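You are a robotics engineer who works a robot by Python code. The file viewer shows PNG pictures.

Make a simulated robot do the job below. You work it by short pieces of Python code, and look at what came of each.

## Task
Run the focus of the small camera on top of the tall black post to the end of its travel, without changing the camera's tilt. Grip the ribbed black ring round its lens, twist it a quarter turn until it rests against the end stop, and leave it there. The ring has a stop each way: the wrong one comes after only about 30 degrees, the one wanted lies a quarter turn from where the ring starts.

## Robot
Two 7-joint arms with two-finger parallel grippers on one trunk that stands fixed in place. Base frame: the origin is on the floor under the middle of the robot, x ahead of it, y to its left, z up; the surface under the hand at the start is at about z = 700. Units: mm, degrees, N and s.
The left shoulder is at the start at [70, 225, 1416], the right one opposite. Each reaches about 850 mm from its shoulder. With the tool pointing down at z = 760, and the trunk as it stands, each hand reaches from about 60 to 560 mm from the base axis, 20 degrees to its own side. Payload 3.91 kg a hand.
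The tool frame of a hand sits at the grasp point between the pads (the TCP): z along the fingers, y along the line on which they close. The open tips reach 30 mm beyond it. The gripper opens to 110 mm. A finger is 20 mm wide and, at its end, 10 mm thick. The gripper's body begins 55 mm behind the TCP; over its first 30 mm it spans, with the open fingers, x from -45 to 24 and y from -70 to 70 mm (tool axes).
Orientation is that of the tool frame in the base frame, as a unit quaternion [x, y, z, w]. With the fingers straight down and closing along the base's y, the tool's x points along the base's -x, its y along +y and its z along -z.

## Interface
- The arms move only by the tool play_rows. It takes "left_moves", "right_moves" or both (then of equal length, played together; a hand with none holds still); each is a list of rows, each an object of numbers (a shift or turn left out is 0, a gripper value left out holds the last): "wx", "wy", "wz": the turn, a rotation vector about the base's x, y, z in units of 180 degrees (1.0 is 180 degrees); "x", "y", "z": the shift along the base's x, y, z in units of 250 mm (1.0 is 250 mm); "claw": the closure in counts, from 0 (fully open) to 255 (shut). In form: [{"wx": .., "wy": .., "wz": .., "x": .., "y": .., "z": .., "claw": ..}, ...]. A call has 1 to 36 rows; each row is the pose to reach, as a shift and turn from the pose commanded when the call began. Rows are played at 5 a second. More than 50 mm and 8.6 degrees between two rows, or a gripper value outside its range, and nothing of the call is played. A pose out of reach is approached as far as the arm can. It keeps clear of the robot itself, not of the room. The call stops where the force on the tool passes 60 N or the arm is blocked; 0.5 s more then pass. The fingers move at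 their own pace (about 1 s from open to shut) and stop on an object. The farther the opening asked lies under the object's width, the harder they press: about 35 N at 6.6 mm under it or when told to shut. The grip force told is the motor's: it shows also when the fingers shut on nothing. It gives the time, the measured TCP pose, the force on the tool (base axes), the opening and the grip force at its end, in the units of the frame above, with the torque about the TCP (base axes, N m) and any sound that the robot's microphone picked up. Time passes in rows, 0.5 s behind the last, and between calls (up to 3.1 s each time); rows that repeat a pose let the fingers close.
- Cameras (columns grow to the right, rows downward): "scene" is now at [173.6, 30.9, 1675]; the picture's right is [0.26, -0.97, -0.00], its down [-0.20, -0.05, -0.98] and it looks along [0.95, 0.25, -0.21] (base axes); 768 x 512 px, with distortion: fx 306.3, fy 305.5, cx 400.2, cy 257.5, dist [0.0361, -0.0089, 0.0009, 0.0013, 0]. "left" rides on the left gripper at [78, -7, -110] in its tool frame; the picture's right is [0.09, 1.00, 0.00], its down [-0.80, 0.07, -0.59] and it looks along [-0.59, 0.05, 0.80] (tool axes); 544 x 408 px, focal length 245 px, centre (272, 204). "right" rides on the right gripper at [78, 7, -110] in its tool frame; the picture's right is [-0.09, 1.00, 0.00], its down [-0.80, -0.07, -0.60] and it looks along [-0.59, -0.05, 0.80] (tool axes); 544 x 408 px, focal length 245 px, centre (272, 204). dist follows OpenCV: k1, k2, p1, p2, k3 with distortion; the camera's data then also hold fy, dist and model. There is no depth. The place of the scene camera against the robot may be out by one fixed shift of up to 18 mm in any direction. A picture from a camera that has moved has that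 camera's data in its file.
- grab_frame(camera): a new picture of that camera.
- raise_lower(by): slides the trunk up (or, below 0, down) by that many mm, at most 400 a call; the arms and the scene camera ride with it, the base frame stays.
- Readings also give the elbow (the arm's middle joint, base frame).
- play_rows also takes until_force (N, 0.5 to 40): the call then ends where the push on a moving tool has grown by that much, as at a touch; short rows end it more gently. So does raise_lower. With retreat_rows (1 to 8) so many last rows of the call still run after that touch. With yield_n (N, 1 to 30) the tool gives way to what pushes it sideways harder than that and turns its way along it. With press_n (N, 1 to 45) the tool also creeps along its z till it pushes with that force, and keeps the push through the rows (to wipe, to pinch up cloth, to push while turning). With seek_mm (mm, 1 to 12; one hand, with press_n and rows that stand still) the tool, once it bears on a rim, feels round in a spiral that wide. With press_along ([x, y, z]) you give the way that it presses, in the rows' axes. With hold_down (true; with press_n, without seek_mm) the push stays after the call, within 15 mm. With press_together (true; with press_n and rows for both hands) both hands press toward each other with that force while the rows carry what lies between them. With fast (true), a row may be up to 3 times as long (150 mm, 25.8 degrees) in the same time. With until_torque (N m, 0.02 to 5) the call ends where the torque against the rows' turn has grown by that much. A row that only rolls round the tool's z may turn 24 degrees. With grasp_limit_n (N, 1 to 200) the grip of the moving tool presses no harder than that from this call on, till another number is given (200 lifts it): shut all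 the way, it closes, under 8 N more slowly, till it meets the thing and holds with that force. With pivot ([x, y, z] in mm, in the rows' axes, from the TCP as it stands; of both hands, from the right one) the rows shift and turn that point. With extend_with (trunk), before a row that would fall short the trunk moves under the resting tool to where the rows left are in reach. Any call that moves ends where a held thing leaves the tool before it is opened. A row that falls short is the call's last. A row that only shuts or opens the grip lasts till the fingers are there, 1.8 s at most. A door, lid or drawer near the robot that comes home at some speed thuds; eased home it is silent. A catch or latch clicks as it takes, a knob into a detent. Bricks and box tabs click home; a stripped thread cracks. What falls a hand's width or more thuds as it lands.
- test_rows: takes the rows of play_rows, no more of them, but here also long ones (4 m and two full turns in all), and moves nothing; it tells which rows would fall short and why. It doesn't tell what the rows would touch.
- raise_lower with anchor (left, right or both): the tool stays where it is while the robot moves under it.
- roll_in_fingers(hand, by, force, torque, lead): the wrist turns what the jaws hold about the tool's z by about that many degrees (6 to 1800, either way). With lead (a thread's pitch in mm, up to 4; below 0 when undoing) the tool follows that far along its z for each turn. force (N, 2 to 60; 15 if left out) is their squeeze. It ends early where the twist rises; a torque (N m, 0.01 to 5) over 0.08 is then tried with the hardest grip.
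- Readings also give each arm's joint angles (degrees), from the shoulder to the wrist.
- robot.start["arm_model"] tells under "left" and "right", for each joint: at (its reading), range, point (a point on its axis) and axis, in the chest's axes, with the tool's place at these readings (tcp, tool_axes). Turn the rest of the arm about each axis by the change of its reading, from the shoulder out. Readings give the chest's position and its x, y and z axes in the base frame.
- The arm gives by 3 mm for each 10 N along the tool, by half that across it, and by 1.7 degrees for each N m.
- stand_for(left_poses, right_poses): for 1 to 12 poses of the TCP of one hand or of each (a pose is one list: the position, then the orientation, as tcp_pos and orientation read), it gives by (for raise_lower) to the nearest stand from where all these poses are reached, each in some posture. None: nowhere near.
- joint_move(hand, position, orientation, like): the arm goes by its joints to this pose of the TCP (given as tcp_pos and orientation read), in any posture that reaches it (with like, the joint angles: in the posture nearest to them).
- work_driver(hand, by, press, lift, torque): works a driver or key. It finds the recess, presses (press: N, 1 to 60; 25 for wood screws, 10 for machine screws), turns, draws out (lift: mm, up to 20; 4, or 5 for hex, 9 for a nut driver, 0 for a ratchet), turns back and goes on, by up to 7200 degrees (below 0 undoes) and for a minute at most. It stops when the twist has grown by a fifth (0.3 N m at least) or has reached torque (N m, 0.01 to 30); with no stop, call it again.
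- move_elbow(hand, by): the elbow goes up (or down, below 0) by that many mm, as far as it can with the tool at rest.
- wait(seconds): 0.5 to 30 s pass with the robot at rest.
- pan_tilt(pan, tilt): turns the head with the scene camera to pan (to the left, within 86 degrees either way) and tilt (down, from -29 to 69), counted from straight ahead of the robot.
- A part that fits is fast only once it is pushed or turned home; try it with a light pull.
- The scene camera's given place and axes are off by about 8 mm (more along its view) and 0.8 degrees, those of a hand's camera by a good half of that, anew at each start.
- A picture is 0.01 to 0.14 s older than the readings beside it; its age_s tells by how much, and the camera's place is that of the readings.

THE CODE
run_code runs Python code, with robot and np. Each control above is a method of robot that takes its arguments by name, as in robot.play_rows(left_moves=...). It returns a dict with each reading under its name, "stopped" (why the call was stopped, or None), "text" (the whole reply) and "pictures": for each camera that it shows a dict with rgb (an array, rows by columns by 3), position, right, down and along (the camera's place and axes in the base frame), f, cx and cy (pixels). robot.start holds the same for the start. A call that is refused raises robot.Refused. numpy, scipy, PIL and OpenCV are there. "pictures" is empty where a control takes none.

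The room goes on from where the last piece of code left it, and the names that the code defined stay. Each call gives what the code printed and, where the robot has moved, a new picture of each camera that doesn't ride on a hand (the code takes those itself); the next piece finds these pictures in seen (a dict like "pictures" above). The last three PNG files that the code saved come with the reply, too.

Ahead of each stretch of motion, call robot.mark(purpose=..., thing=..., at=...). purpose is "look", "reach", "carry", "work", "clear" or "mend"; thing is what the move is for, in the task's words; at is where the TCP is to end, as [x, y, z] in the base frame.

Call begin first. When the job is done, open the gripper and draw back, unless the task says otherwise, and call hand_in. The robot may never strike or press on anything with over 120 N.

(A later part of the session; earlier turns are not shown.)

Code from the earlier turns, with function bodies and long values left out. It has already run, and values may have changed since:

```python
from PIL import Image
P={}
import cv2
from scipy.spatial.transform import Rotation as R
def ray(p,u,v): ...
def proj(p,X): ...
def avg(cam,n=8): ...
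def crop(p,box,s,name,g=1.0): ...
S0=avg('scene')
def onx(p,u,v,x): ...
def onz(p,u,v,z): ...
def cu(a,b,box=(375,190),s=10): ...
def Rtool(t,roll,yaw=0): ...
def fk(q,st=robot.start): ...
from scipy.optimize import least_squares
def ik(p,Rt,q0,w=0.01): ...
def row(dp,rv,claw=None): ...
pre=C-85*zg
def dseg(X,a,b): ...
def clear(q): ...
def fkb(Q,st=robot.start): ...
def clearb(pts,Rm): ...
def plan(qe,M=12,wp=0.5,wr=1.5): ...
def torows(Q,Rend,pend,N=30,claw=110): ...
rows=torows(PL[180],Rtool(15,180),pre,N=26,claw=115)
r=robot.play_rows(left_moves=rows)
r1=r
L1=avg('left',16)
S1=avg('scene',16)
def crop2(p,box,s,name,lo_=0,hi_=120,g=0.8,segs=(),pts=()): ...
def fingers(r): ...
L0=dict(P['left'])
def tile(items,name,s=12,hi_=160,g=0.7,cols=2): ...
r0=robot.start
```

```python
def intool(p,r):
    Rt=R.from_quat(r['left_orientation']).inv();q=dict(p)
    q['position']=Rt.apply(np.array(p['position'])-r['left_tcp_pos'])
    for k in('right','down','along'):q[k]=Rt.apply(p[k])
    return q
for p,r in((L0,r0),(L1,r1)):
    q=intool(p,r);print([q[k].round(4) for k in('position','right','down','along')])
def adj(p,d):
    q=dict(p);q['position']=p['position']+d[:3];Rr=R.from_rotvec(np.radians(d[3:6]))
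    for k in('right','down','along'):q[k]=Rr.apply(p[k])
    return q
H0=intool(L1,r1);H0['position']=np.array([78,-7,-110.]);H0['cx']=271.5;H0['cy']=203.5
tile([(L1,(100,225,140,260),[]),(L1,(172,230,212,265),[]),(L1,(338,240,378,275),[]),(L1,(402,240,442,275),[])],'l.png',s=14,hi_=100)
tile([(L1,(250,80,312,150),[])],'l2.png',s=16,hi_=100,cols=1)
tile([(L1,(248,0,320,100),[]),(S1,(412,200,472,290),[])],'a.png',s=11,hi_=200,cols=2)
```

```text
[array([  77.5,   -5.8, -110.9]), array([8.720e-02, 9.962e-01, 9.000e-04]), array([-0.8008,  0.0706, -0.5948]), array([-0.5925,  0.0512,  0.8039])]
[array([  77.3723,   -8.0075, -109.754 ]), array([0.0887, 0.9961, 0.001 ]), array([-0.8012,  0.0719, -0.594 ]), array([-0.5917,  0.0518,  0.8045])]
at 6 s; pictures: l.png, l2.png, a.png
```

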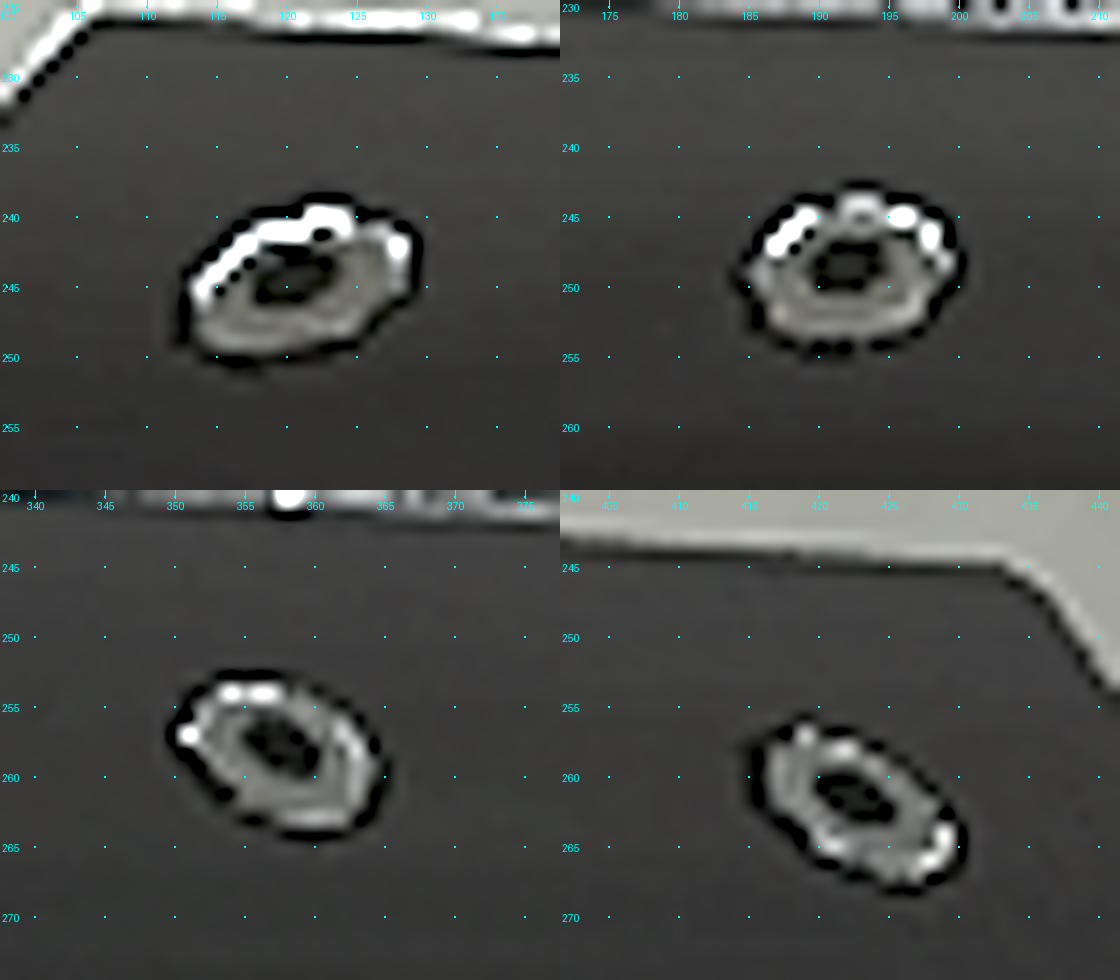

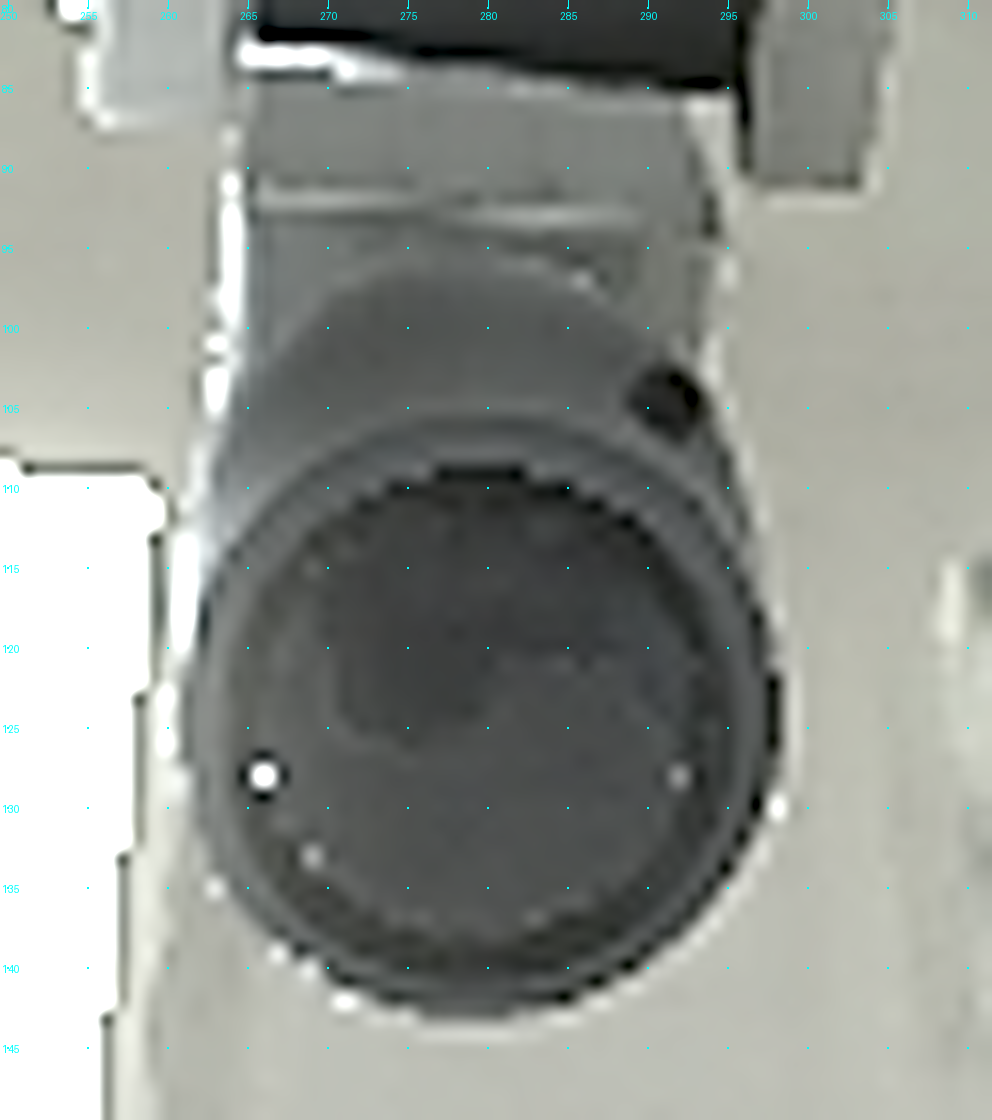

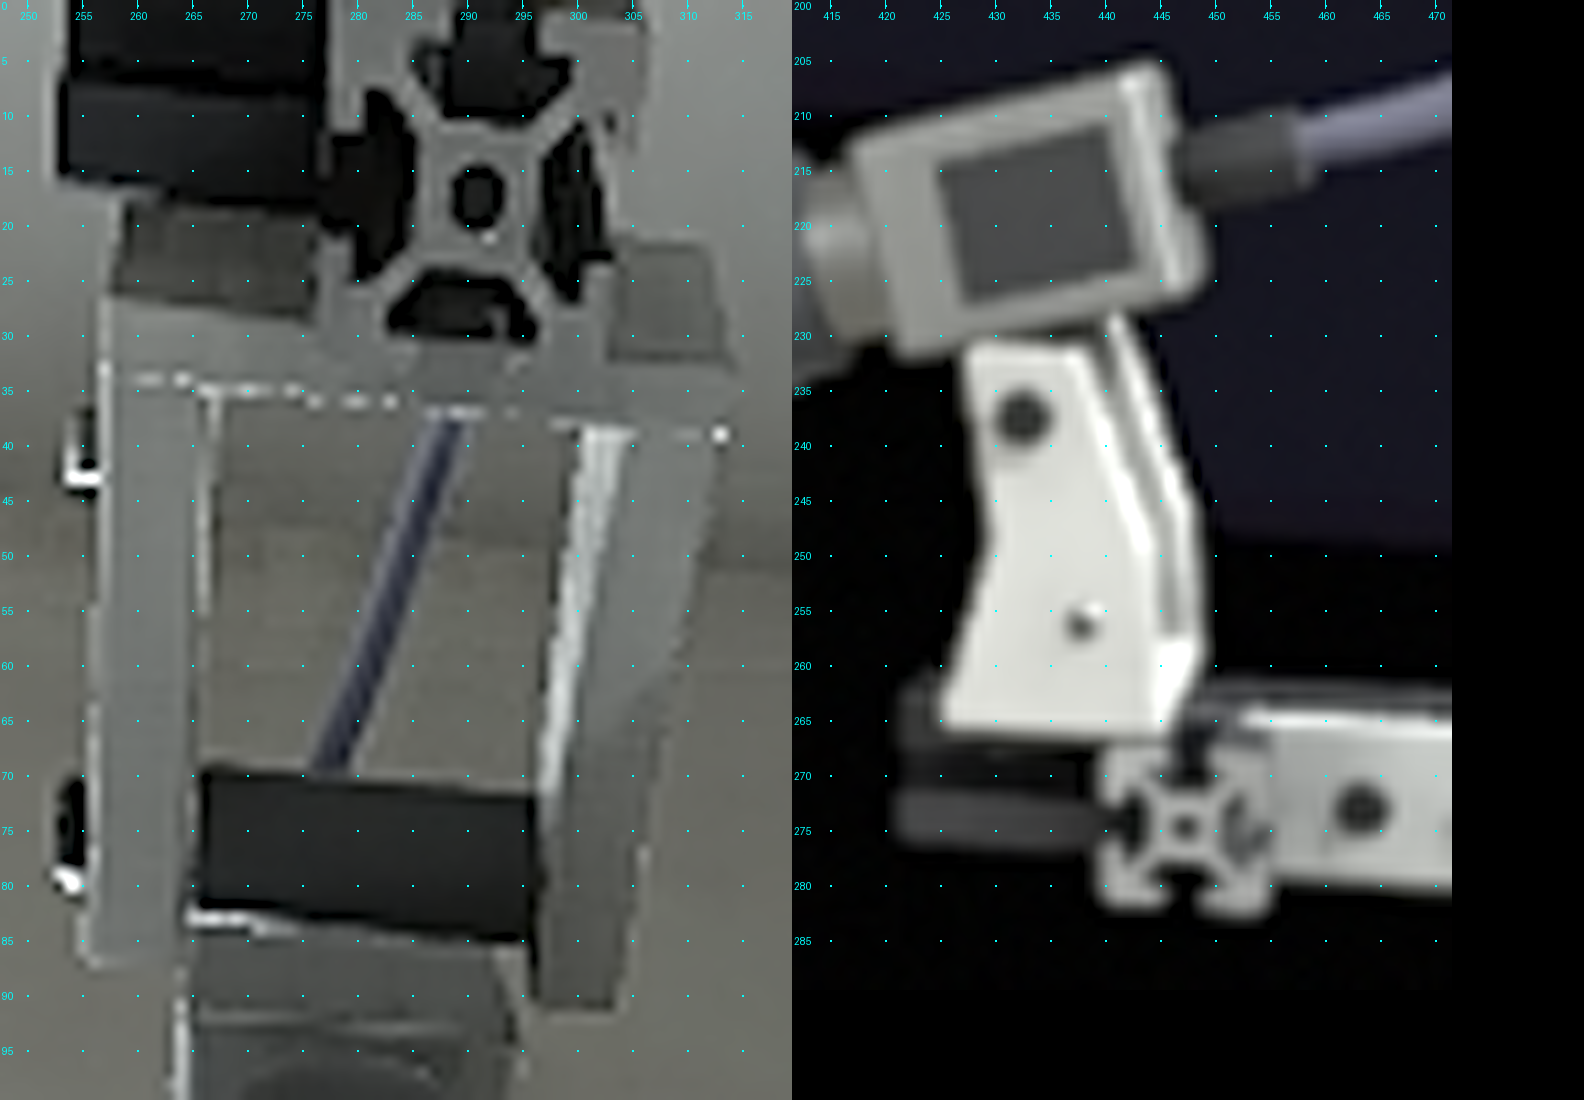

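```python
from scipy.ndimage import map_coordinates
def edge(p,a,b,frac=0.5):
    # from outside a to inside b: steepest change
    g=p['rgb'].mean(2);t=np.linspace(0,1,121);a=np.array(a,float);b=np.array(b,float);X=a+t[:,None]*(b-a)
    v=map_coordinates(g,[X[:,1],X[:,0]],order=3);i=np.argmax(np.abs(np.gradient(v)));return X[i]
top=np.array([edge(S1,(u,217.5-(u-389)*.25-3),(u,217.5-(u-389)*.25+3)) for u in range(390,413)])
bot=np.array([edge(S1,(u,239-(u-394)*.22+3),(u,239-(u-394)*.22-3)) for u in range(395,417)])
fr=np.array([edge(S1,(387.5+(v-222)*.25-3,v),(387.5+(v-222)*.25+3,v)) for v in range(220,237,2)])
print(top.round(2).T,bot.round(2).T,fr.round(2).T,sep='\n')
ft=np.array([edge(S1,(u,220.3-(u-355)*.27-3),(u,220.3-(u-355)*.27+3)) for u in range(354,364)])
fb=np.array([edge(S1,(u,234.3-(u-355)*.24+3),(u,234.3-(u-355)*.24-3)) for u in range(356,367)])
nt=np.array([edge(S1,(u,225.5-(u-330)*.25-3),(u,225.5-(u-330)*.25+3)) for u in range(331,345)])
nb=np.array([edge(S1,(u,242-(u-335)*.25+3),(u,242-(u-335)*.25-3)) for u in range(334,349)])
print(ft.round(2).T,fb.round(2).T,nt.round(2).T,nb.round(2).T,sep='\n')
Rt1=R.from_quat(r1['left_orientation']);pt1=np.array(r1['left_tcp_pos'])
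ST=intool(S1,r1);ST0=intool(S0,r0)
def dline(p,A,B,uv):
    a,b=proj(p,np.array([A,B],float));d=(b-a)/np.linalg.norm(b-a);uv=np.atleast_2d(uv);return (uv-a)@np.array([-d[1],d[0]])
def rays(p,uv):return np.array([ray(p,*x)[1] for x in uv])
def cyl(p,uv,c,a):
    D=rays(p,uv);n=np.cross(D,a);n/=np.linalg.norm(n,axis=1)[:,None];return np.abs(n@(c-p['position']))
def circ(p,uv,c,a):
    D=rays(p,uv);t=((c-p['position'])@a)/(D@a);return np.linalg.norm(p['position']+D*t[:,None]-c,axis=1)
def handres(H,w,zt,sc):
    o=[]
    for X,uv in [((w,-55,zt),(184.2,150.9)),((-w,-55,zt),(187.5,177.5)),((w,55,zt),(356.3,164.2)),((-w,55,zt),(348.5,189.3)),((w,-30.1,zt),(224.4,154.2)),((-w,-30.1,zt),(225,181)),((w,30.1,zt),(319.5,161.6)),((-w,30.1,zt),(313.3,187.5))]:
        o+=list((proj(H,np.array(X))[0]-uv)/0.6)
    for y,uv in zip((-sc[2],-sc[3],sc[3],sc[2]),[(120.4,244.4),(192.1,248.5),(357.7,257.8),(422.5,261.5)]):
        o+=list((proj(H,np.array([sc[0],y,sc[1]]))[0]-uv)/0.3)
    for x,y,uv in [(w,-30.1,(209,194)),(w,30.1,(334.7,204)),(w,-55,(155.3,191)),(-w,-55,(180.4,191)),(-w,55,(355.5,204))]:
        o+=list(dline(H,(x,y,30),(x,y,0),uv)/0.6)
    return o+[(w-10)/0.3,(zt-30)/0.7,(sc[0]-24.5)/1.5]
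ang=np.radians(np.arange(0,181,12))
ol=np.array([edge(L1,(279.8+22*np.cos(a),124.5+22*np.sin(a)),(279.8+17*np.cos(a),124.5+17*np.sin(a))) for a in ang]+[(279.5,105.6),(270,108.2),(290,108.5)])
def axis(t,yw):return Rt1.inv().apply(Rtool(t,0,yw).apply([0,0,1]))
def res(x):
    H=adj(H0,x[:6]);S=adj(ST,x[6:12]);w,zt=x[12:14];sc=x[14:18];c=x[18:21];a=axis(x[21],x[22]);rf,rr,bl=x[23:26]
    o=handres(H,w,zt,sc)+list(x[:3]/3)+list(x[3:6]/0.4)+list(x[6:9]/8)+list(x[9:12]/0.7)
    o+=list((dline(S,(-w,30.1,0),(-w,30.1,30),ft)+bl+0.3)/0.8)+list((dline(S,(w,30.1,0),(w,30.1,30),fb)-bl)/0.8)
    o+=list((dline(S,(-w,-30.1,0),(-w,-30.1,30),nt)+bl)/0.8)+list((dline(S,(w,-38,0),(w,-38,30),nb)-bl)/0.8)
    o+=list(dline(S,(-w,30.1,zt),(w,30.1,zt),[(365.3,225)])/0.6)+list(dline(S,(-w,-30.1,zt),(w,-30.1,zt),[(350.4,229.5)])/0.6)
    o+=list((circ(H,ol,c,a)-rf)/0.4)
    o+=list((cyl(S,top[:7],c,a)-rf-bl*1.45)/0.4)+list((cyl(S,bot[:6],c,a)-rf-bl*1.45)/0.4)
    o+=list((cyl(S,top[12:18],c,a)-rr-bl*1.45)/0.4)+list((cyl(S,bot[11:17],c,a)-rr-bl*1.45)/0.4)
    o+=list((circ(S,fr,c-a*bl*1.45,a)-rf)/3)
    # label edges parallel to axis
    for A,B in [((424.5,214.7),(440,210.8)),((427.2,227.5),(443,223.7)),((419,211.4),(440,206.2))]:
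        D=rays(S,[A,B]);n=np.cross(*D);o.append(np.degrees(n@a/np.linalg.norm(n))/0.8)
    Xs=x[26:38].reshape(4,3)
    for X,h,s in zip(Xs,[(255.8,87.3),(257.3,26.3),(253,75.5),(253.8,40.3)],[(427.5,230.8),(425.2,265.4),(432.5,237.6),(438,256)]):
        o+=list((proj(H,X)[0]-h)/0.7)+list((proj(S,X)[0]-s)/0.5)
    hx=Rt1.inv().apply(R.from_euler('z',x[22],degrees=True).apply([1,0,0]))
    o+=list(dline(H,Xs[0],Xs[0]+40*hx,(303.5,91.3))/0.5)+list(dline(H,Xs[1],Xs[1]+40*hx,(314.2,32.6))/0.5)
    W=x[38]
    o+=list((proj(H,Xs[0]+W*hx)[0]-(303.5,91.3))/0.6)+list((proj(H,Xs[1]+W*hx)[0]-(314.2,32.6))/0.6)
    o+=[((c-Xs[0])@hx-W/2)/0.3,((c-Xs[1])@hx-W/2)/0.3]
    return np.array(o)
x0=np.r_[np.zeros(12),10,30,24.5,-62,40,22,-3,5,75,15,0,15,16,0.3,[20,-15,125],[70,-15,110],[30,-18,130],[55,-18,130],42]
s=least_squares(res,x0);x1=s.x;sd=np.sqrt(np.diag(np.linalg.inv(s.jac.T@s.jac)))
np.set_printoptions(suppress=True,linewidth=150)
print(s.cost,len(s.fun));print(x1.round(2));print(sd.round(2));print(s.fun.round(1))
print('front centre base',pt1+Rt1.apply(x1[18:21]),'tool z',Rt1.apply([0,0,1]))
```

```text
[[390.   391.   392.   393.   394.   395.   396.   397.   398.   399.
  400.   401.   402.   403.   404.   405.   406.   407.   408.   409.
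  410.   411.   412.  ]
 [217.85 217.65 217.55 217.25 217.1  216.95 216.6  216.45 216.15 215.55
  215.4  215.3  214.65 214.45 214.35 214.1  213.7  213.6  213.55 213.6
  213.55 213.5  213.4 ]]
[[395.   396.   397.   398.   399.   400.   401.   402.   403.   404.
  405.   406.   407.   408.   409.   410.   411.   412.   413.   414.
  415.   416.  ]
 [238.58 238.51 237.74 237.62 237.6  237.53 237.01 236.69 236.62 236.6
  236.53 236.26 236.14 235.97 235.6  235.53 235.31 234.79 233.92 233.6
  233.53 233.41]]
[[388.15 387.75 387.7  388.15 388.35 388.7  389.3  390.   390.8 ]
 [220.   222.   224.   226.   228.   230.   232.   234.   236.  ]]
[[354.   355.   356.   357.   358.   359.   360.   361.   362.   363.  ]
 [221.17 220.75 220.43 220.31 220.14 219.47 219.3  219.13 218.61 218.39]]
[[356.   357.   358.   359.   360.   361.   362.   363.   364.   365.
  366.  ]
 [234.01 233.72 233.58 233.49 233.1  232.71 232.57 232.38 232.04 231.8
  231.61]]
[[331.   332.   333.   334.   335.   336.   337.   338.   339.   340.
  341.   342.   343.   344.  ]
 [226.4  226.25 226.15 225.85 225.35 225.2  224.6  224.4  224.25 223.75
  223.4  223.3  222.9  222.6 ]]
[[334.   335.   336.   337.   338.   339.   340.   341.   342.   343.
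  344.   345.   346.   347.   348.  ]
 [241.5  241.25 240.55 240.35 240.1  239.95 239.8  239.6  239.35 239.3
  239.1  238.6  238.45 238.35 237.9 ]]
33.22066727673525 176
[ -0.07   1.01  -2.05  -0.07   0.15   0.31  12.25   2.96   2.45   0.53   0.16  -0.25   9.92  30.09  23.34 -62.21  44.93  24.64  14.74   5.2   78.16
  14.15   0.31  14.99  15.4    0.34  29.67 -16.34 133.15  75.12 -16.5  118.08  38.62 -19.56 137.94  65.14 -20.   139.27  44.  ]
[0.65 0.31 0.9  0.09 0.28 0.1  2.5  5.08 4.63 0.51 0.42 0.27 0.11 0.68 1.21 1.37 1.   0.55 0.38 0.2  1.15 0.54 0.38 0.12 0.18 0.12 0.66 0.5  1.82
 0.58 0.47 1.89 0.76 0.68 1.9  0.75 0.64 2.03 0.65]
[-1.  -0.4 -0.1  1.3  1.3 -0.5  0.5  0.7 -0.7 -0.8 -0.2 -0.1 -1.  -1.  -0.2 -0.5  0.4 -0.2 -0.2 -0.3 -0.3  0.2  0.5  0.3  0.5 -1.5  0.7  0.2 -0.1
 -0.3  0.1 -0.8 -0.   0.3 -0.7 -0.2  0.4  0.8  1.5  0.4  0.3  0.8  0.2 -0.4  0.4  0.3  0.2  0.4  0.5  0.   0.1  0.3 -0.   0.  -0.2 -0.2 -0.1  0.1
 -0.1 -0.2 -0.1  0.  -0.1 -0.1  0.  -0.3 -0.1  0.1  0.  -0.2 -0.1 -0.5 -0.4 -0.3 -0.5 -0.6 -0.4 -0.6 -0.6  0.3  0.3 -0.2 -0.1 -0.1  0.   0.1  0.2
  0.2  0.5  0.5  0.2  0.4  0.5  0.3  0.6 -0.   0.5  0.6  0.3  0.1  0.3  0.3  0.5 -0.2  0.3 -0.3 -0.7 -1.4 -1.2 -1.9  2.9  3.7 -0.9 -1.2 -0.2  0.5
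  0.4 -0.2  0.  -0.3 -0.6 -0.3  0.2  0.7 -1.2 -0.9 -0.1  0.4  0.3  0.2 -0.3 -0.3  0.2 -0.3 -0.3  0.1  0.2 -0.3  0.3  0.3 -0.2 -0.1 -0.  -0.4 -0.2
 -0.  -0.   0.   0.2  0.6  0.8  0.   0.  -0.3  0.5  1.2  0.   0.3  0.1  0.1  0.  -0.6 -0.3 -0.7 -0.  -0.1 -0.  -0.2 -0.6  0.1 -0.5  0.4  0.4 -0.
 -0.3  0.3]
front centre base [ 609.21217321  150.78995843 1612.13808969] tool z [-0.00085969 -0.96542762  0.26066986]
at 6 s; pictures: none, as the robot has not moved
```

```python
Rcmd=Rtool(15,180)
Rg=Rtool(14.15,180,0.35);zg=Rg.apply([0,0,1])
dp=Rt1.apply(x1[18:21])-34*zg
rv=(Rg*Rt1.inv()).as_rotvec()
lat=dp-(dp@zg)*zg;ax=(dp@zg)*zg
n=7;rows=[]
for i in range(n):
    s_=(1-np.cos(np.pi*(i+1)/n))/2;rows.append(row(ax*s_+lat*(1-(1-s_)**1.5),rv*s_,115+25*s_))
print(dp,np.degrees(rv))
robot.mark(purpose='reach',thing='ribbed black focus ring',at=[float(v) for v in pt1+dp])
r2=robot.play_rows(left_moves=rows);print(r2['text'])
L2=avg('left',16);S2=avg('scene',16)
tile([(L2,(240,95,310,180),[])],'l2.png',s=14,hi_=100,cols=1)
crop2(L2,(190,10,370,240),5,'l.png')
tile([(S2,(345,198,435,255),[])],'a.png',s=16,hi_=130,cols=1)
```

```text
[  4.91078192 -46.34224892  -2.17359424] [ 0.95994026 -0.04686234  0.41389743]
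t: 7.9
left_tcp_pos: [607.6, 181.0, 1604.6]
left_orientation: [0.434, 0.437, -0.555, 0.559]
left_wrist_force: [0.0, 0.3, -0.1]
left_torque: [-0.01, -0.02, -0.01]
left_opening: 50.3
left_gripper_force: 0.0
left_joint angles: [90.2, 50.0, -63.4, 68.7, -10.5, 68.8, 100.2]
left_elbow: [273.5, 441.9, 1425.1]
right_tcp_pos: [429.0, -223.5, 1411.8]
right_orientation: [0.0, 1.0, 0.0, -0.001]
right_wrist_force: [-0.4, -0.7, -0.6]
right_torque: [0.02, 0.03, 0.0]
right_opening: 109.9
right_gripper_force: 0.0
right_joint angles: [-18.8, 146.1, 44.3, 105.3, -82.9, 52.5, 140.7]
right_elbow: [167.0, -382.3, 1655.8]
left joints allow a turn about the tool's z of: [340.0, -130.0]
trunk travel left (down, up): [-911.0, 29.0]
chest position: [5.1, 0.4, 1415.7]
chest axes: [[1.0, 0.0, -0.0041], [0.0, 1.0, -0.0004], [0.0041, 0.0004, 1.0]]
head pan, tilt: [15.0, 11.7]
at 8 s; pictures: scene, l2.png, l.png, a.png
```

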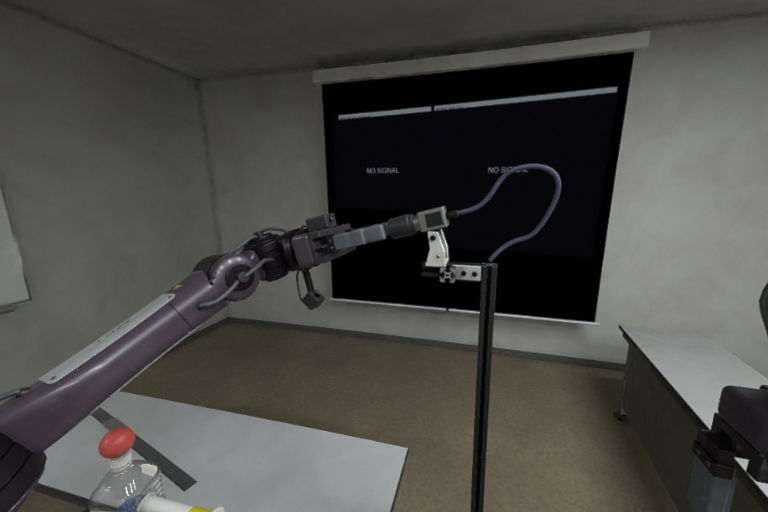

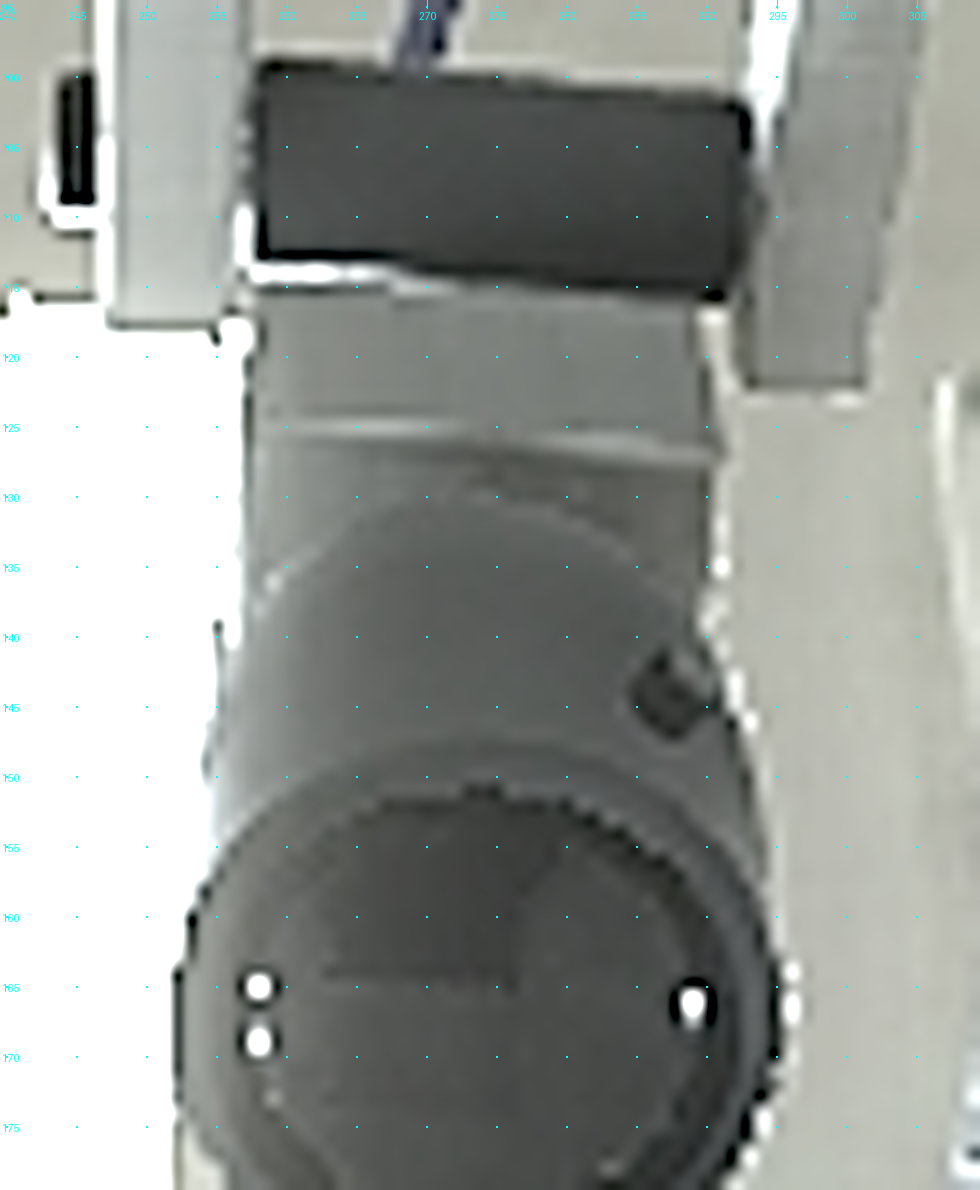

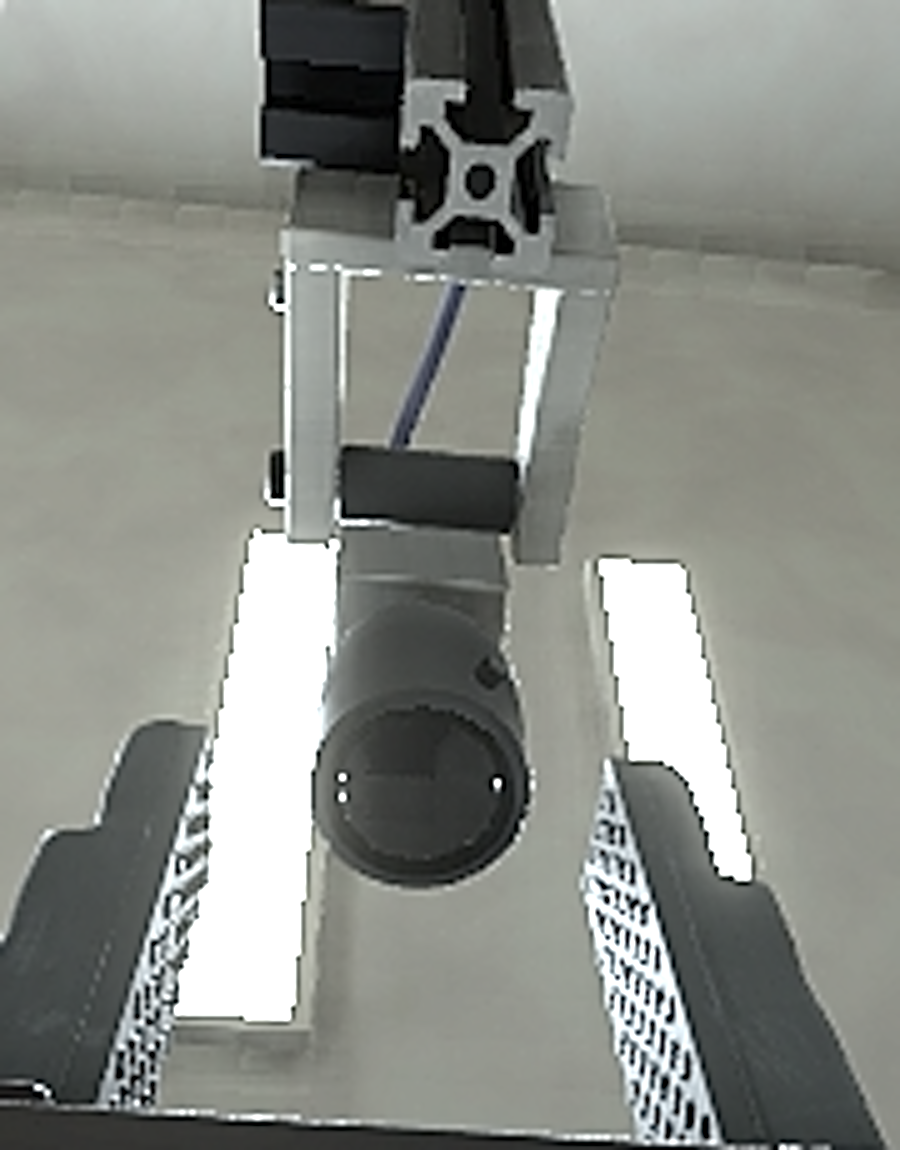

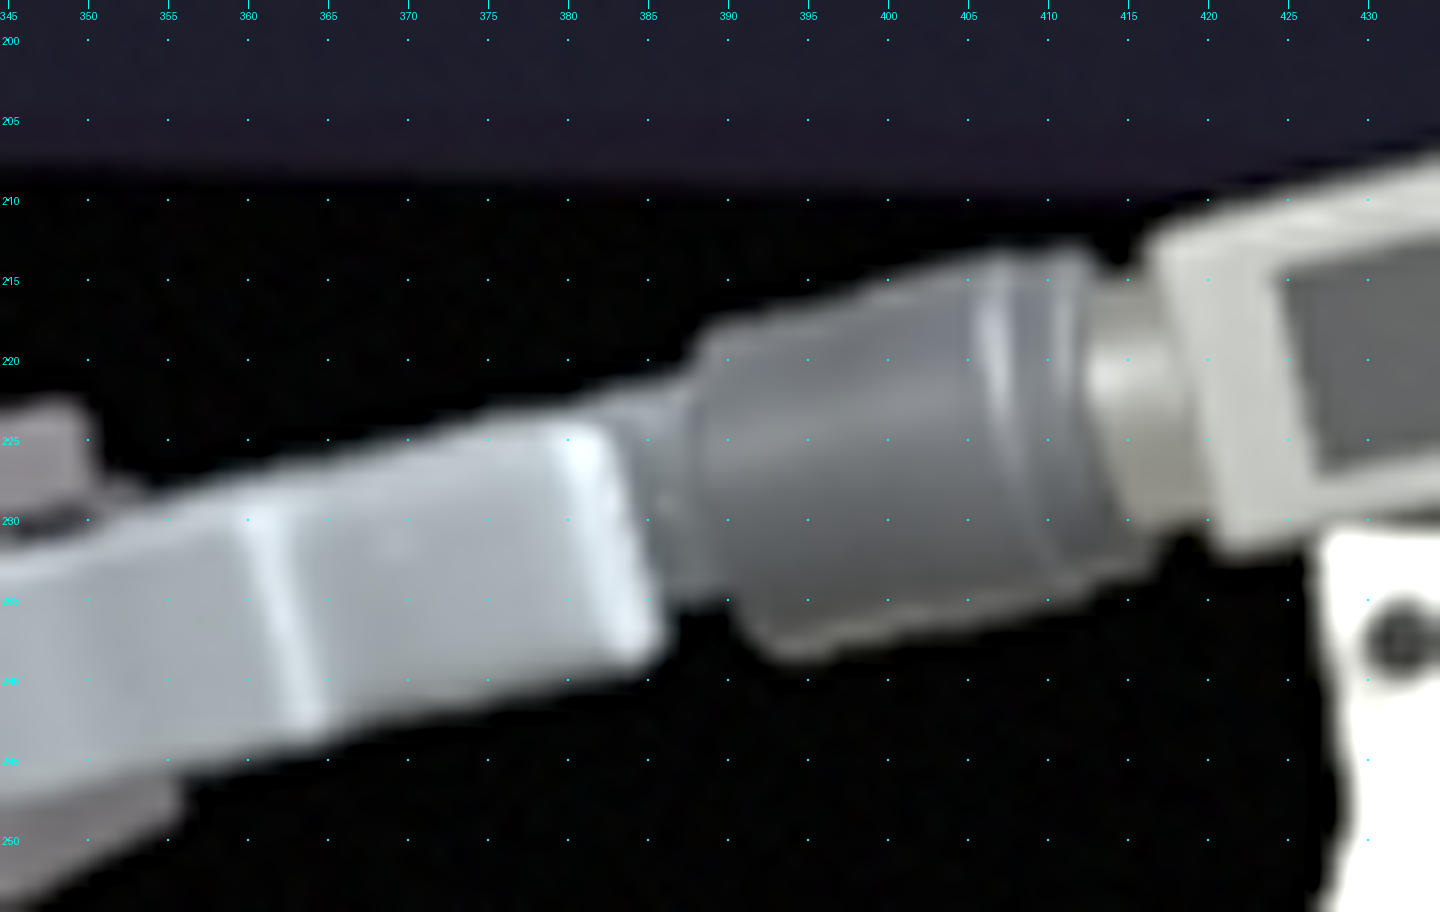

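```python
H=adj(H0,x1[:6])
Sb=adj(ST,x1[6:12]);Sb=dict(Sb);Sb['position']=pt1+Rt1.apply(Sb['position'])
for k in('right','down','along'):Sb[k]=Rt1.apply(Sb[k])
F=pt1+Rt1.apply(x1[18:21])
def ring(c,a,r,d):
    e1=np.cross(a,[0,1,0.3]);e1/=np.linalg.norm(e1);e2=np.cross(a,e1);t=np.linspace(0,2*np.pi,60)[:,None]
    return c+a*d+r*(np.cos(t)*e1+np.sin(t)*e2)
def fit_front(L,c0):
    uv=proj(H,ring(np.array(c0,float),np.array([0,0,1.]),15,0));m=uv.mean(0)
    sel=uv[uv[:,1]>m[1]-1];n=(sel-m)/np.linalg.norm(sel-m,axis=1)[:,None]
    return np.array([edge(L,s+3*k,s-3*k) for s,k in zip(sel,n)])
ol2=fit_front(L2,[0,0.5,34])
ol2=np.vstack([ol2,[(274,147.2),(261.5,150.3),(286,150.4)]])
for z in(30,32,34,36):
    s=least_squares(lambda x:circ(H,ol2,np.array([x[0],x[1],z]),np.array([0,0,1.]))-x[2],[0,0,15],loss='soft_l1',f_scale=.2);print(z,s.x.round(2),s.fun.std().round(2))
p2=pt1+dp
fake=dict(left_orientation=Rg.as_quat(),left_tcp_pos=p2,left_opening=50.3)
Sv=dict(Sb,rgb=S2['rgb'])
tile([(Sv,(345,198,435,255),fingers(fake)+[(ring(F,zg,15,d),'lime') for d in(0,27)])],'a.png',s=16,hi_=130,cols=1)
Hv=dict(H,rgb=L2['rgb'])
tile([(Hv,(222,120,322,200),fingers(dict(left_orientation=[0,0,0,1],left_tcp_pos=[0,0,0],left_opening=50.1))+[(ring(np.array([0,0,34.]),np.array([0,0,1.]),15,d),'lime') for d in(0,27)])],'l.png',s=13,hi_=110,cols=1)
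o,d=ray(H,286.3,145.3)
for z in(38,42,46,50,54):
    X=o+d*(z-o[2])/d[2];print(X.round(1),np.hypot(X[0],X[1]-.5).round(1))
```

```text
30 [ 2.4   1.45 14.57] 0.69
32 [ 1.34  1.56 14.77] 0.7
34 [ 0.27  1.66 14.98] 0.71
36 [-0.79  1.77 15.18] 0.72
[15.4  8.9 38. ] 17.6
[13.8  9.3 42. ] 16.3
[12.1  9.7 46. ] 15.2
[10.4 10.1 50. ] 14.2
[ 8.8 10.5 54. ] 13.3
at 8 s; pictures: a.png, l.png
```

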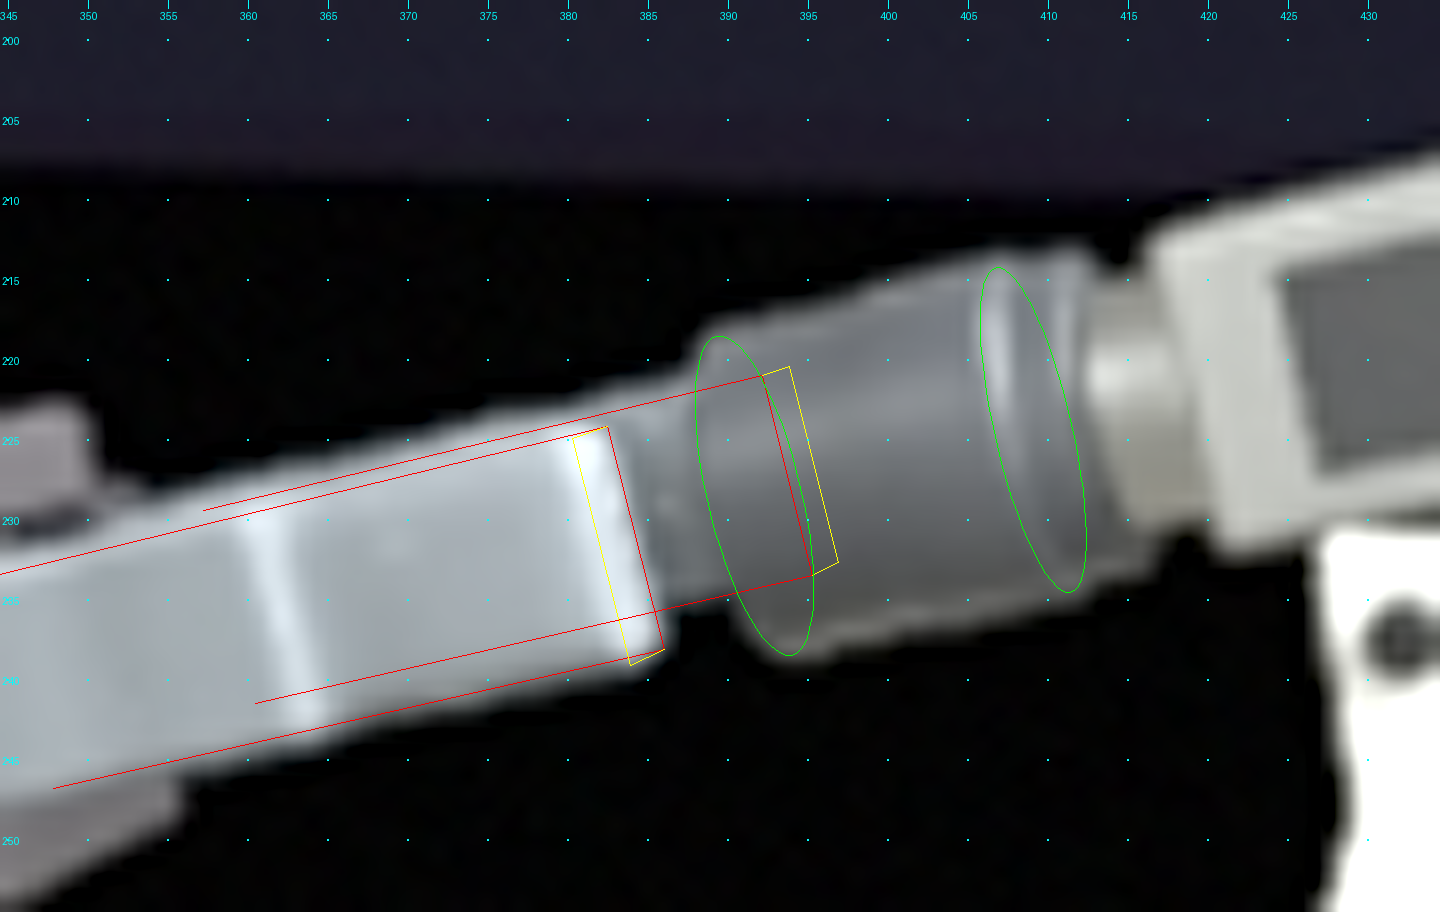

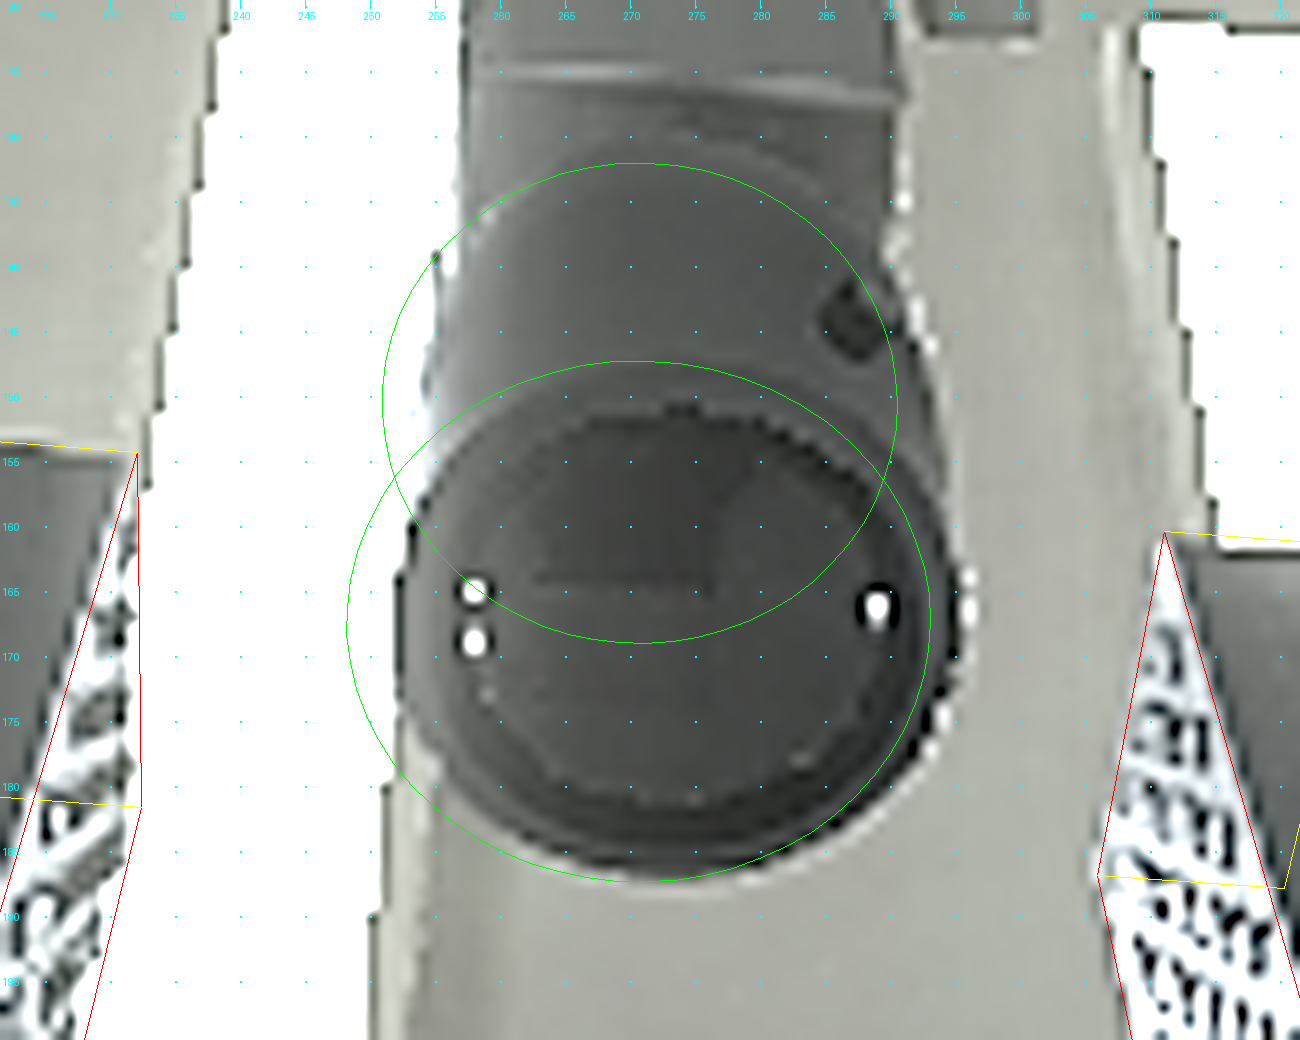

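```python
dp2=Rg.apply([0.1,1.6,27.5]);rv=zg*np.radians(25)
n=7;rows=[]
for i in range(n):
    s_=(1-np.cos(np.pi*(i+1)/n))/2;rows.append(row(dp2*s_,rv*s_,140+15*s_))
G=np.array(r2['left_tcp_pos'])+dp2
robot.mark(purpose='reach',thing='ribbed black focus ring',at=[float(v) for v in G])
r3=robot.play_rows(left_moves=rows,until_force=4);print(r3['text'])
L3=avg('left',16);S3=avg('scene',16)
p3=p2+dp2;R3=R.from_rotvec(rv)*Rg
def show(L,S,r,p,Rr,c=(0,0,6.5)):
    fake=dict(left_orientation=Rr.as_quat(),left_tcp_pos=p,left_opening=r['left_opening'])
    tile([(dict(Sb,rgb=S['rgb']),(360,198,455,255),fingers(fake)+[(ring(F,zg,15,d),'lime') for d in(0,27)])],'a.png',s=14,hi_=130,cols=1)
    tile([(dict(H,rgb=L['rgb']),(215,125,330,225),fingers(dict(left_orientation=[0,0,0,1],left_tcp_pos=[0,0,0],left_opening=r['left_opening']))+[(ring(np.array(c),np.array([0,0,1.]),15,d),'lime') for d in(0,27)])],'l.png',s=11,hi_=110,cols=1)
    o=fit_front(L,c)
    s=least_squares(lambda x:circ(H,o,np.array([x[0],x[1],c[2]]),np.array([0,0,1.]))-15,[0,0],loss='soft_l1',f_scale=.2);print('front centre in tool',s.x.round(2),s.fun.std().round(2))
    print('orientation vs lens frame',np.degrees((Rg.inv()*R.from_quat(r['left_orientation'])).as_rotvec()).round(2))
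show(L3,S3,r3,p3,R3)
```

```text
t: 9.9
left_tcp_pos: [609.6, 154.9, 1610.7]
left_orientation: [0.519, 0.331, -0.423, 0.665]
left_wrist_force: [-0.7, 0.6, 0.3]
left_torque: [0.0, -0.02, 0.01]
left_opening: 44.0
left_gripper_force: 0.0
left_joint angles: [92.7, 48.4, -68.6, 69.9, -1.8, 65.8, 81.5]
left_elbow: [283.2, 436.4, 1434.1]
right_tcp_pos: [429.0, -223.4, 1411.8]
right_orientation: [0.0, 1.0, 0.0, -0.001]
right_wrist_force: [-0.2, 0.4, -1.1]
right_torque: [0.0, -0.01, -0.02]
right_opening: 109.9
right_gripper_force: 0.1
right_joint angles: [-18.8, 146.1, 44.3, 105.3, -82.9, 52.5, 140.7]
right_elbow: [167.0, -382.3, 1655.8]
left joints allow a turn about the tool's z of: [320.0, -150.0]
trunk travel left (down, up): [-911.0, 29.0]
chest position: [5.2, 0.5, 1415.7]
chest axes: [[1.0, 0.0, -0.0041], [0.0, 1.0, -0.0005], [0.0041, 0.0005, 1.0]]
head pan, tilt: [15.0, 11.7]
front centre in tool [-0.15  0.35] 0.37
orientation vs lens frame [ 0.3   0.07 24.94]
at 10 s; pictures: scene, a.png, l.png
```

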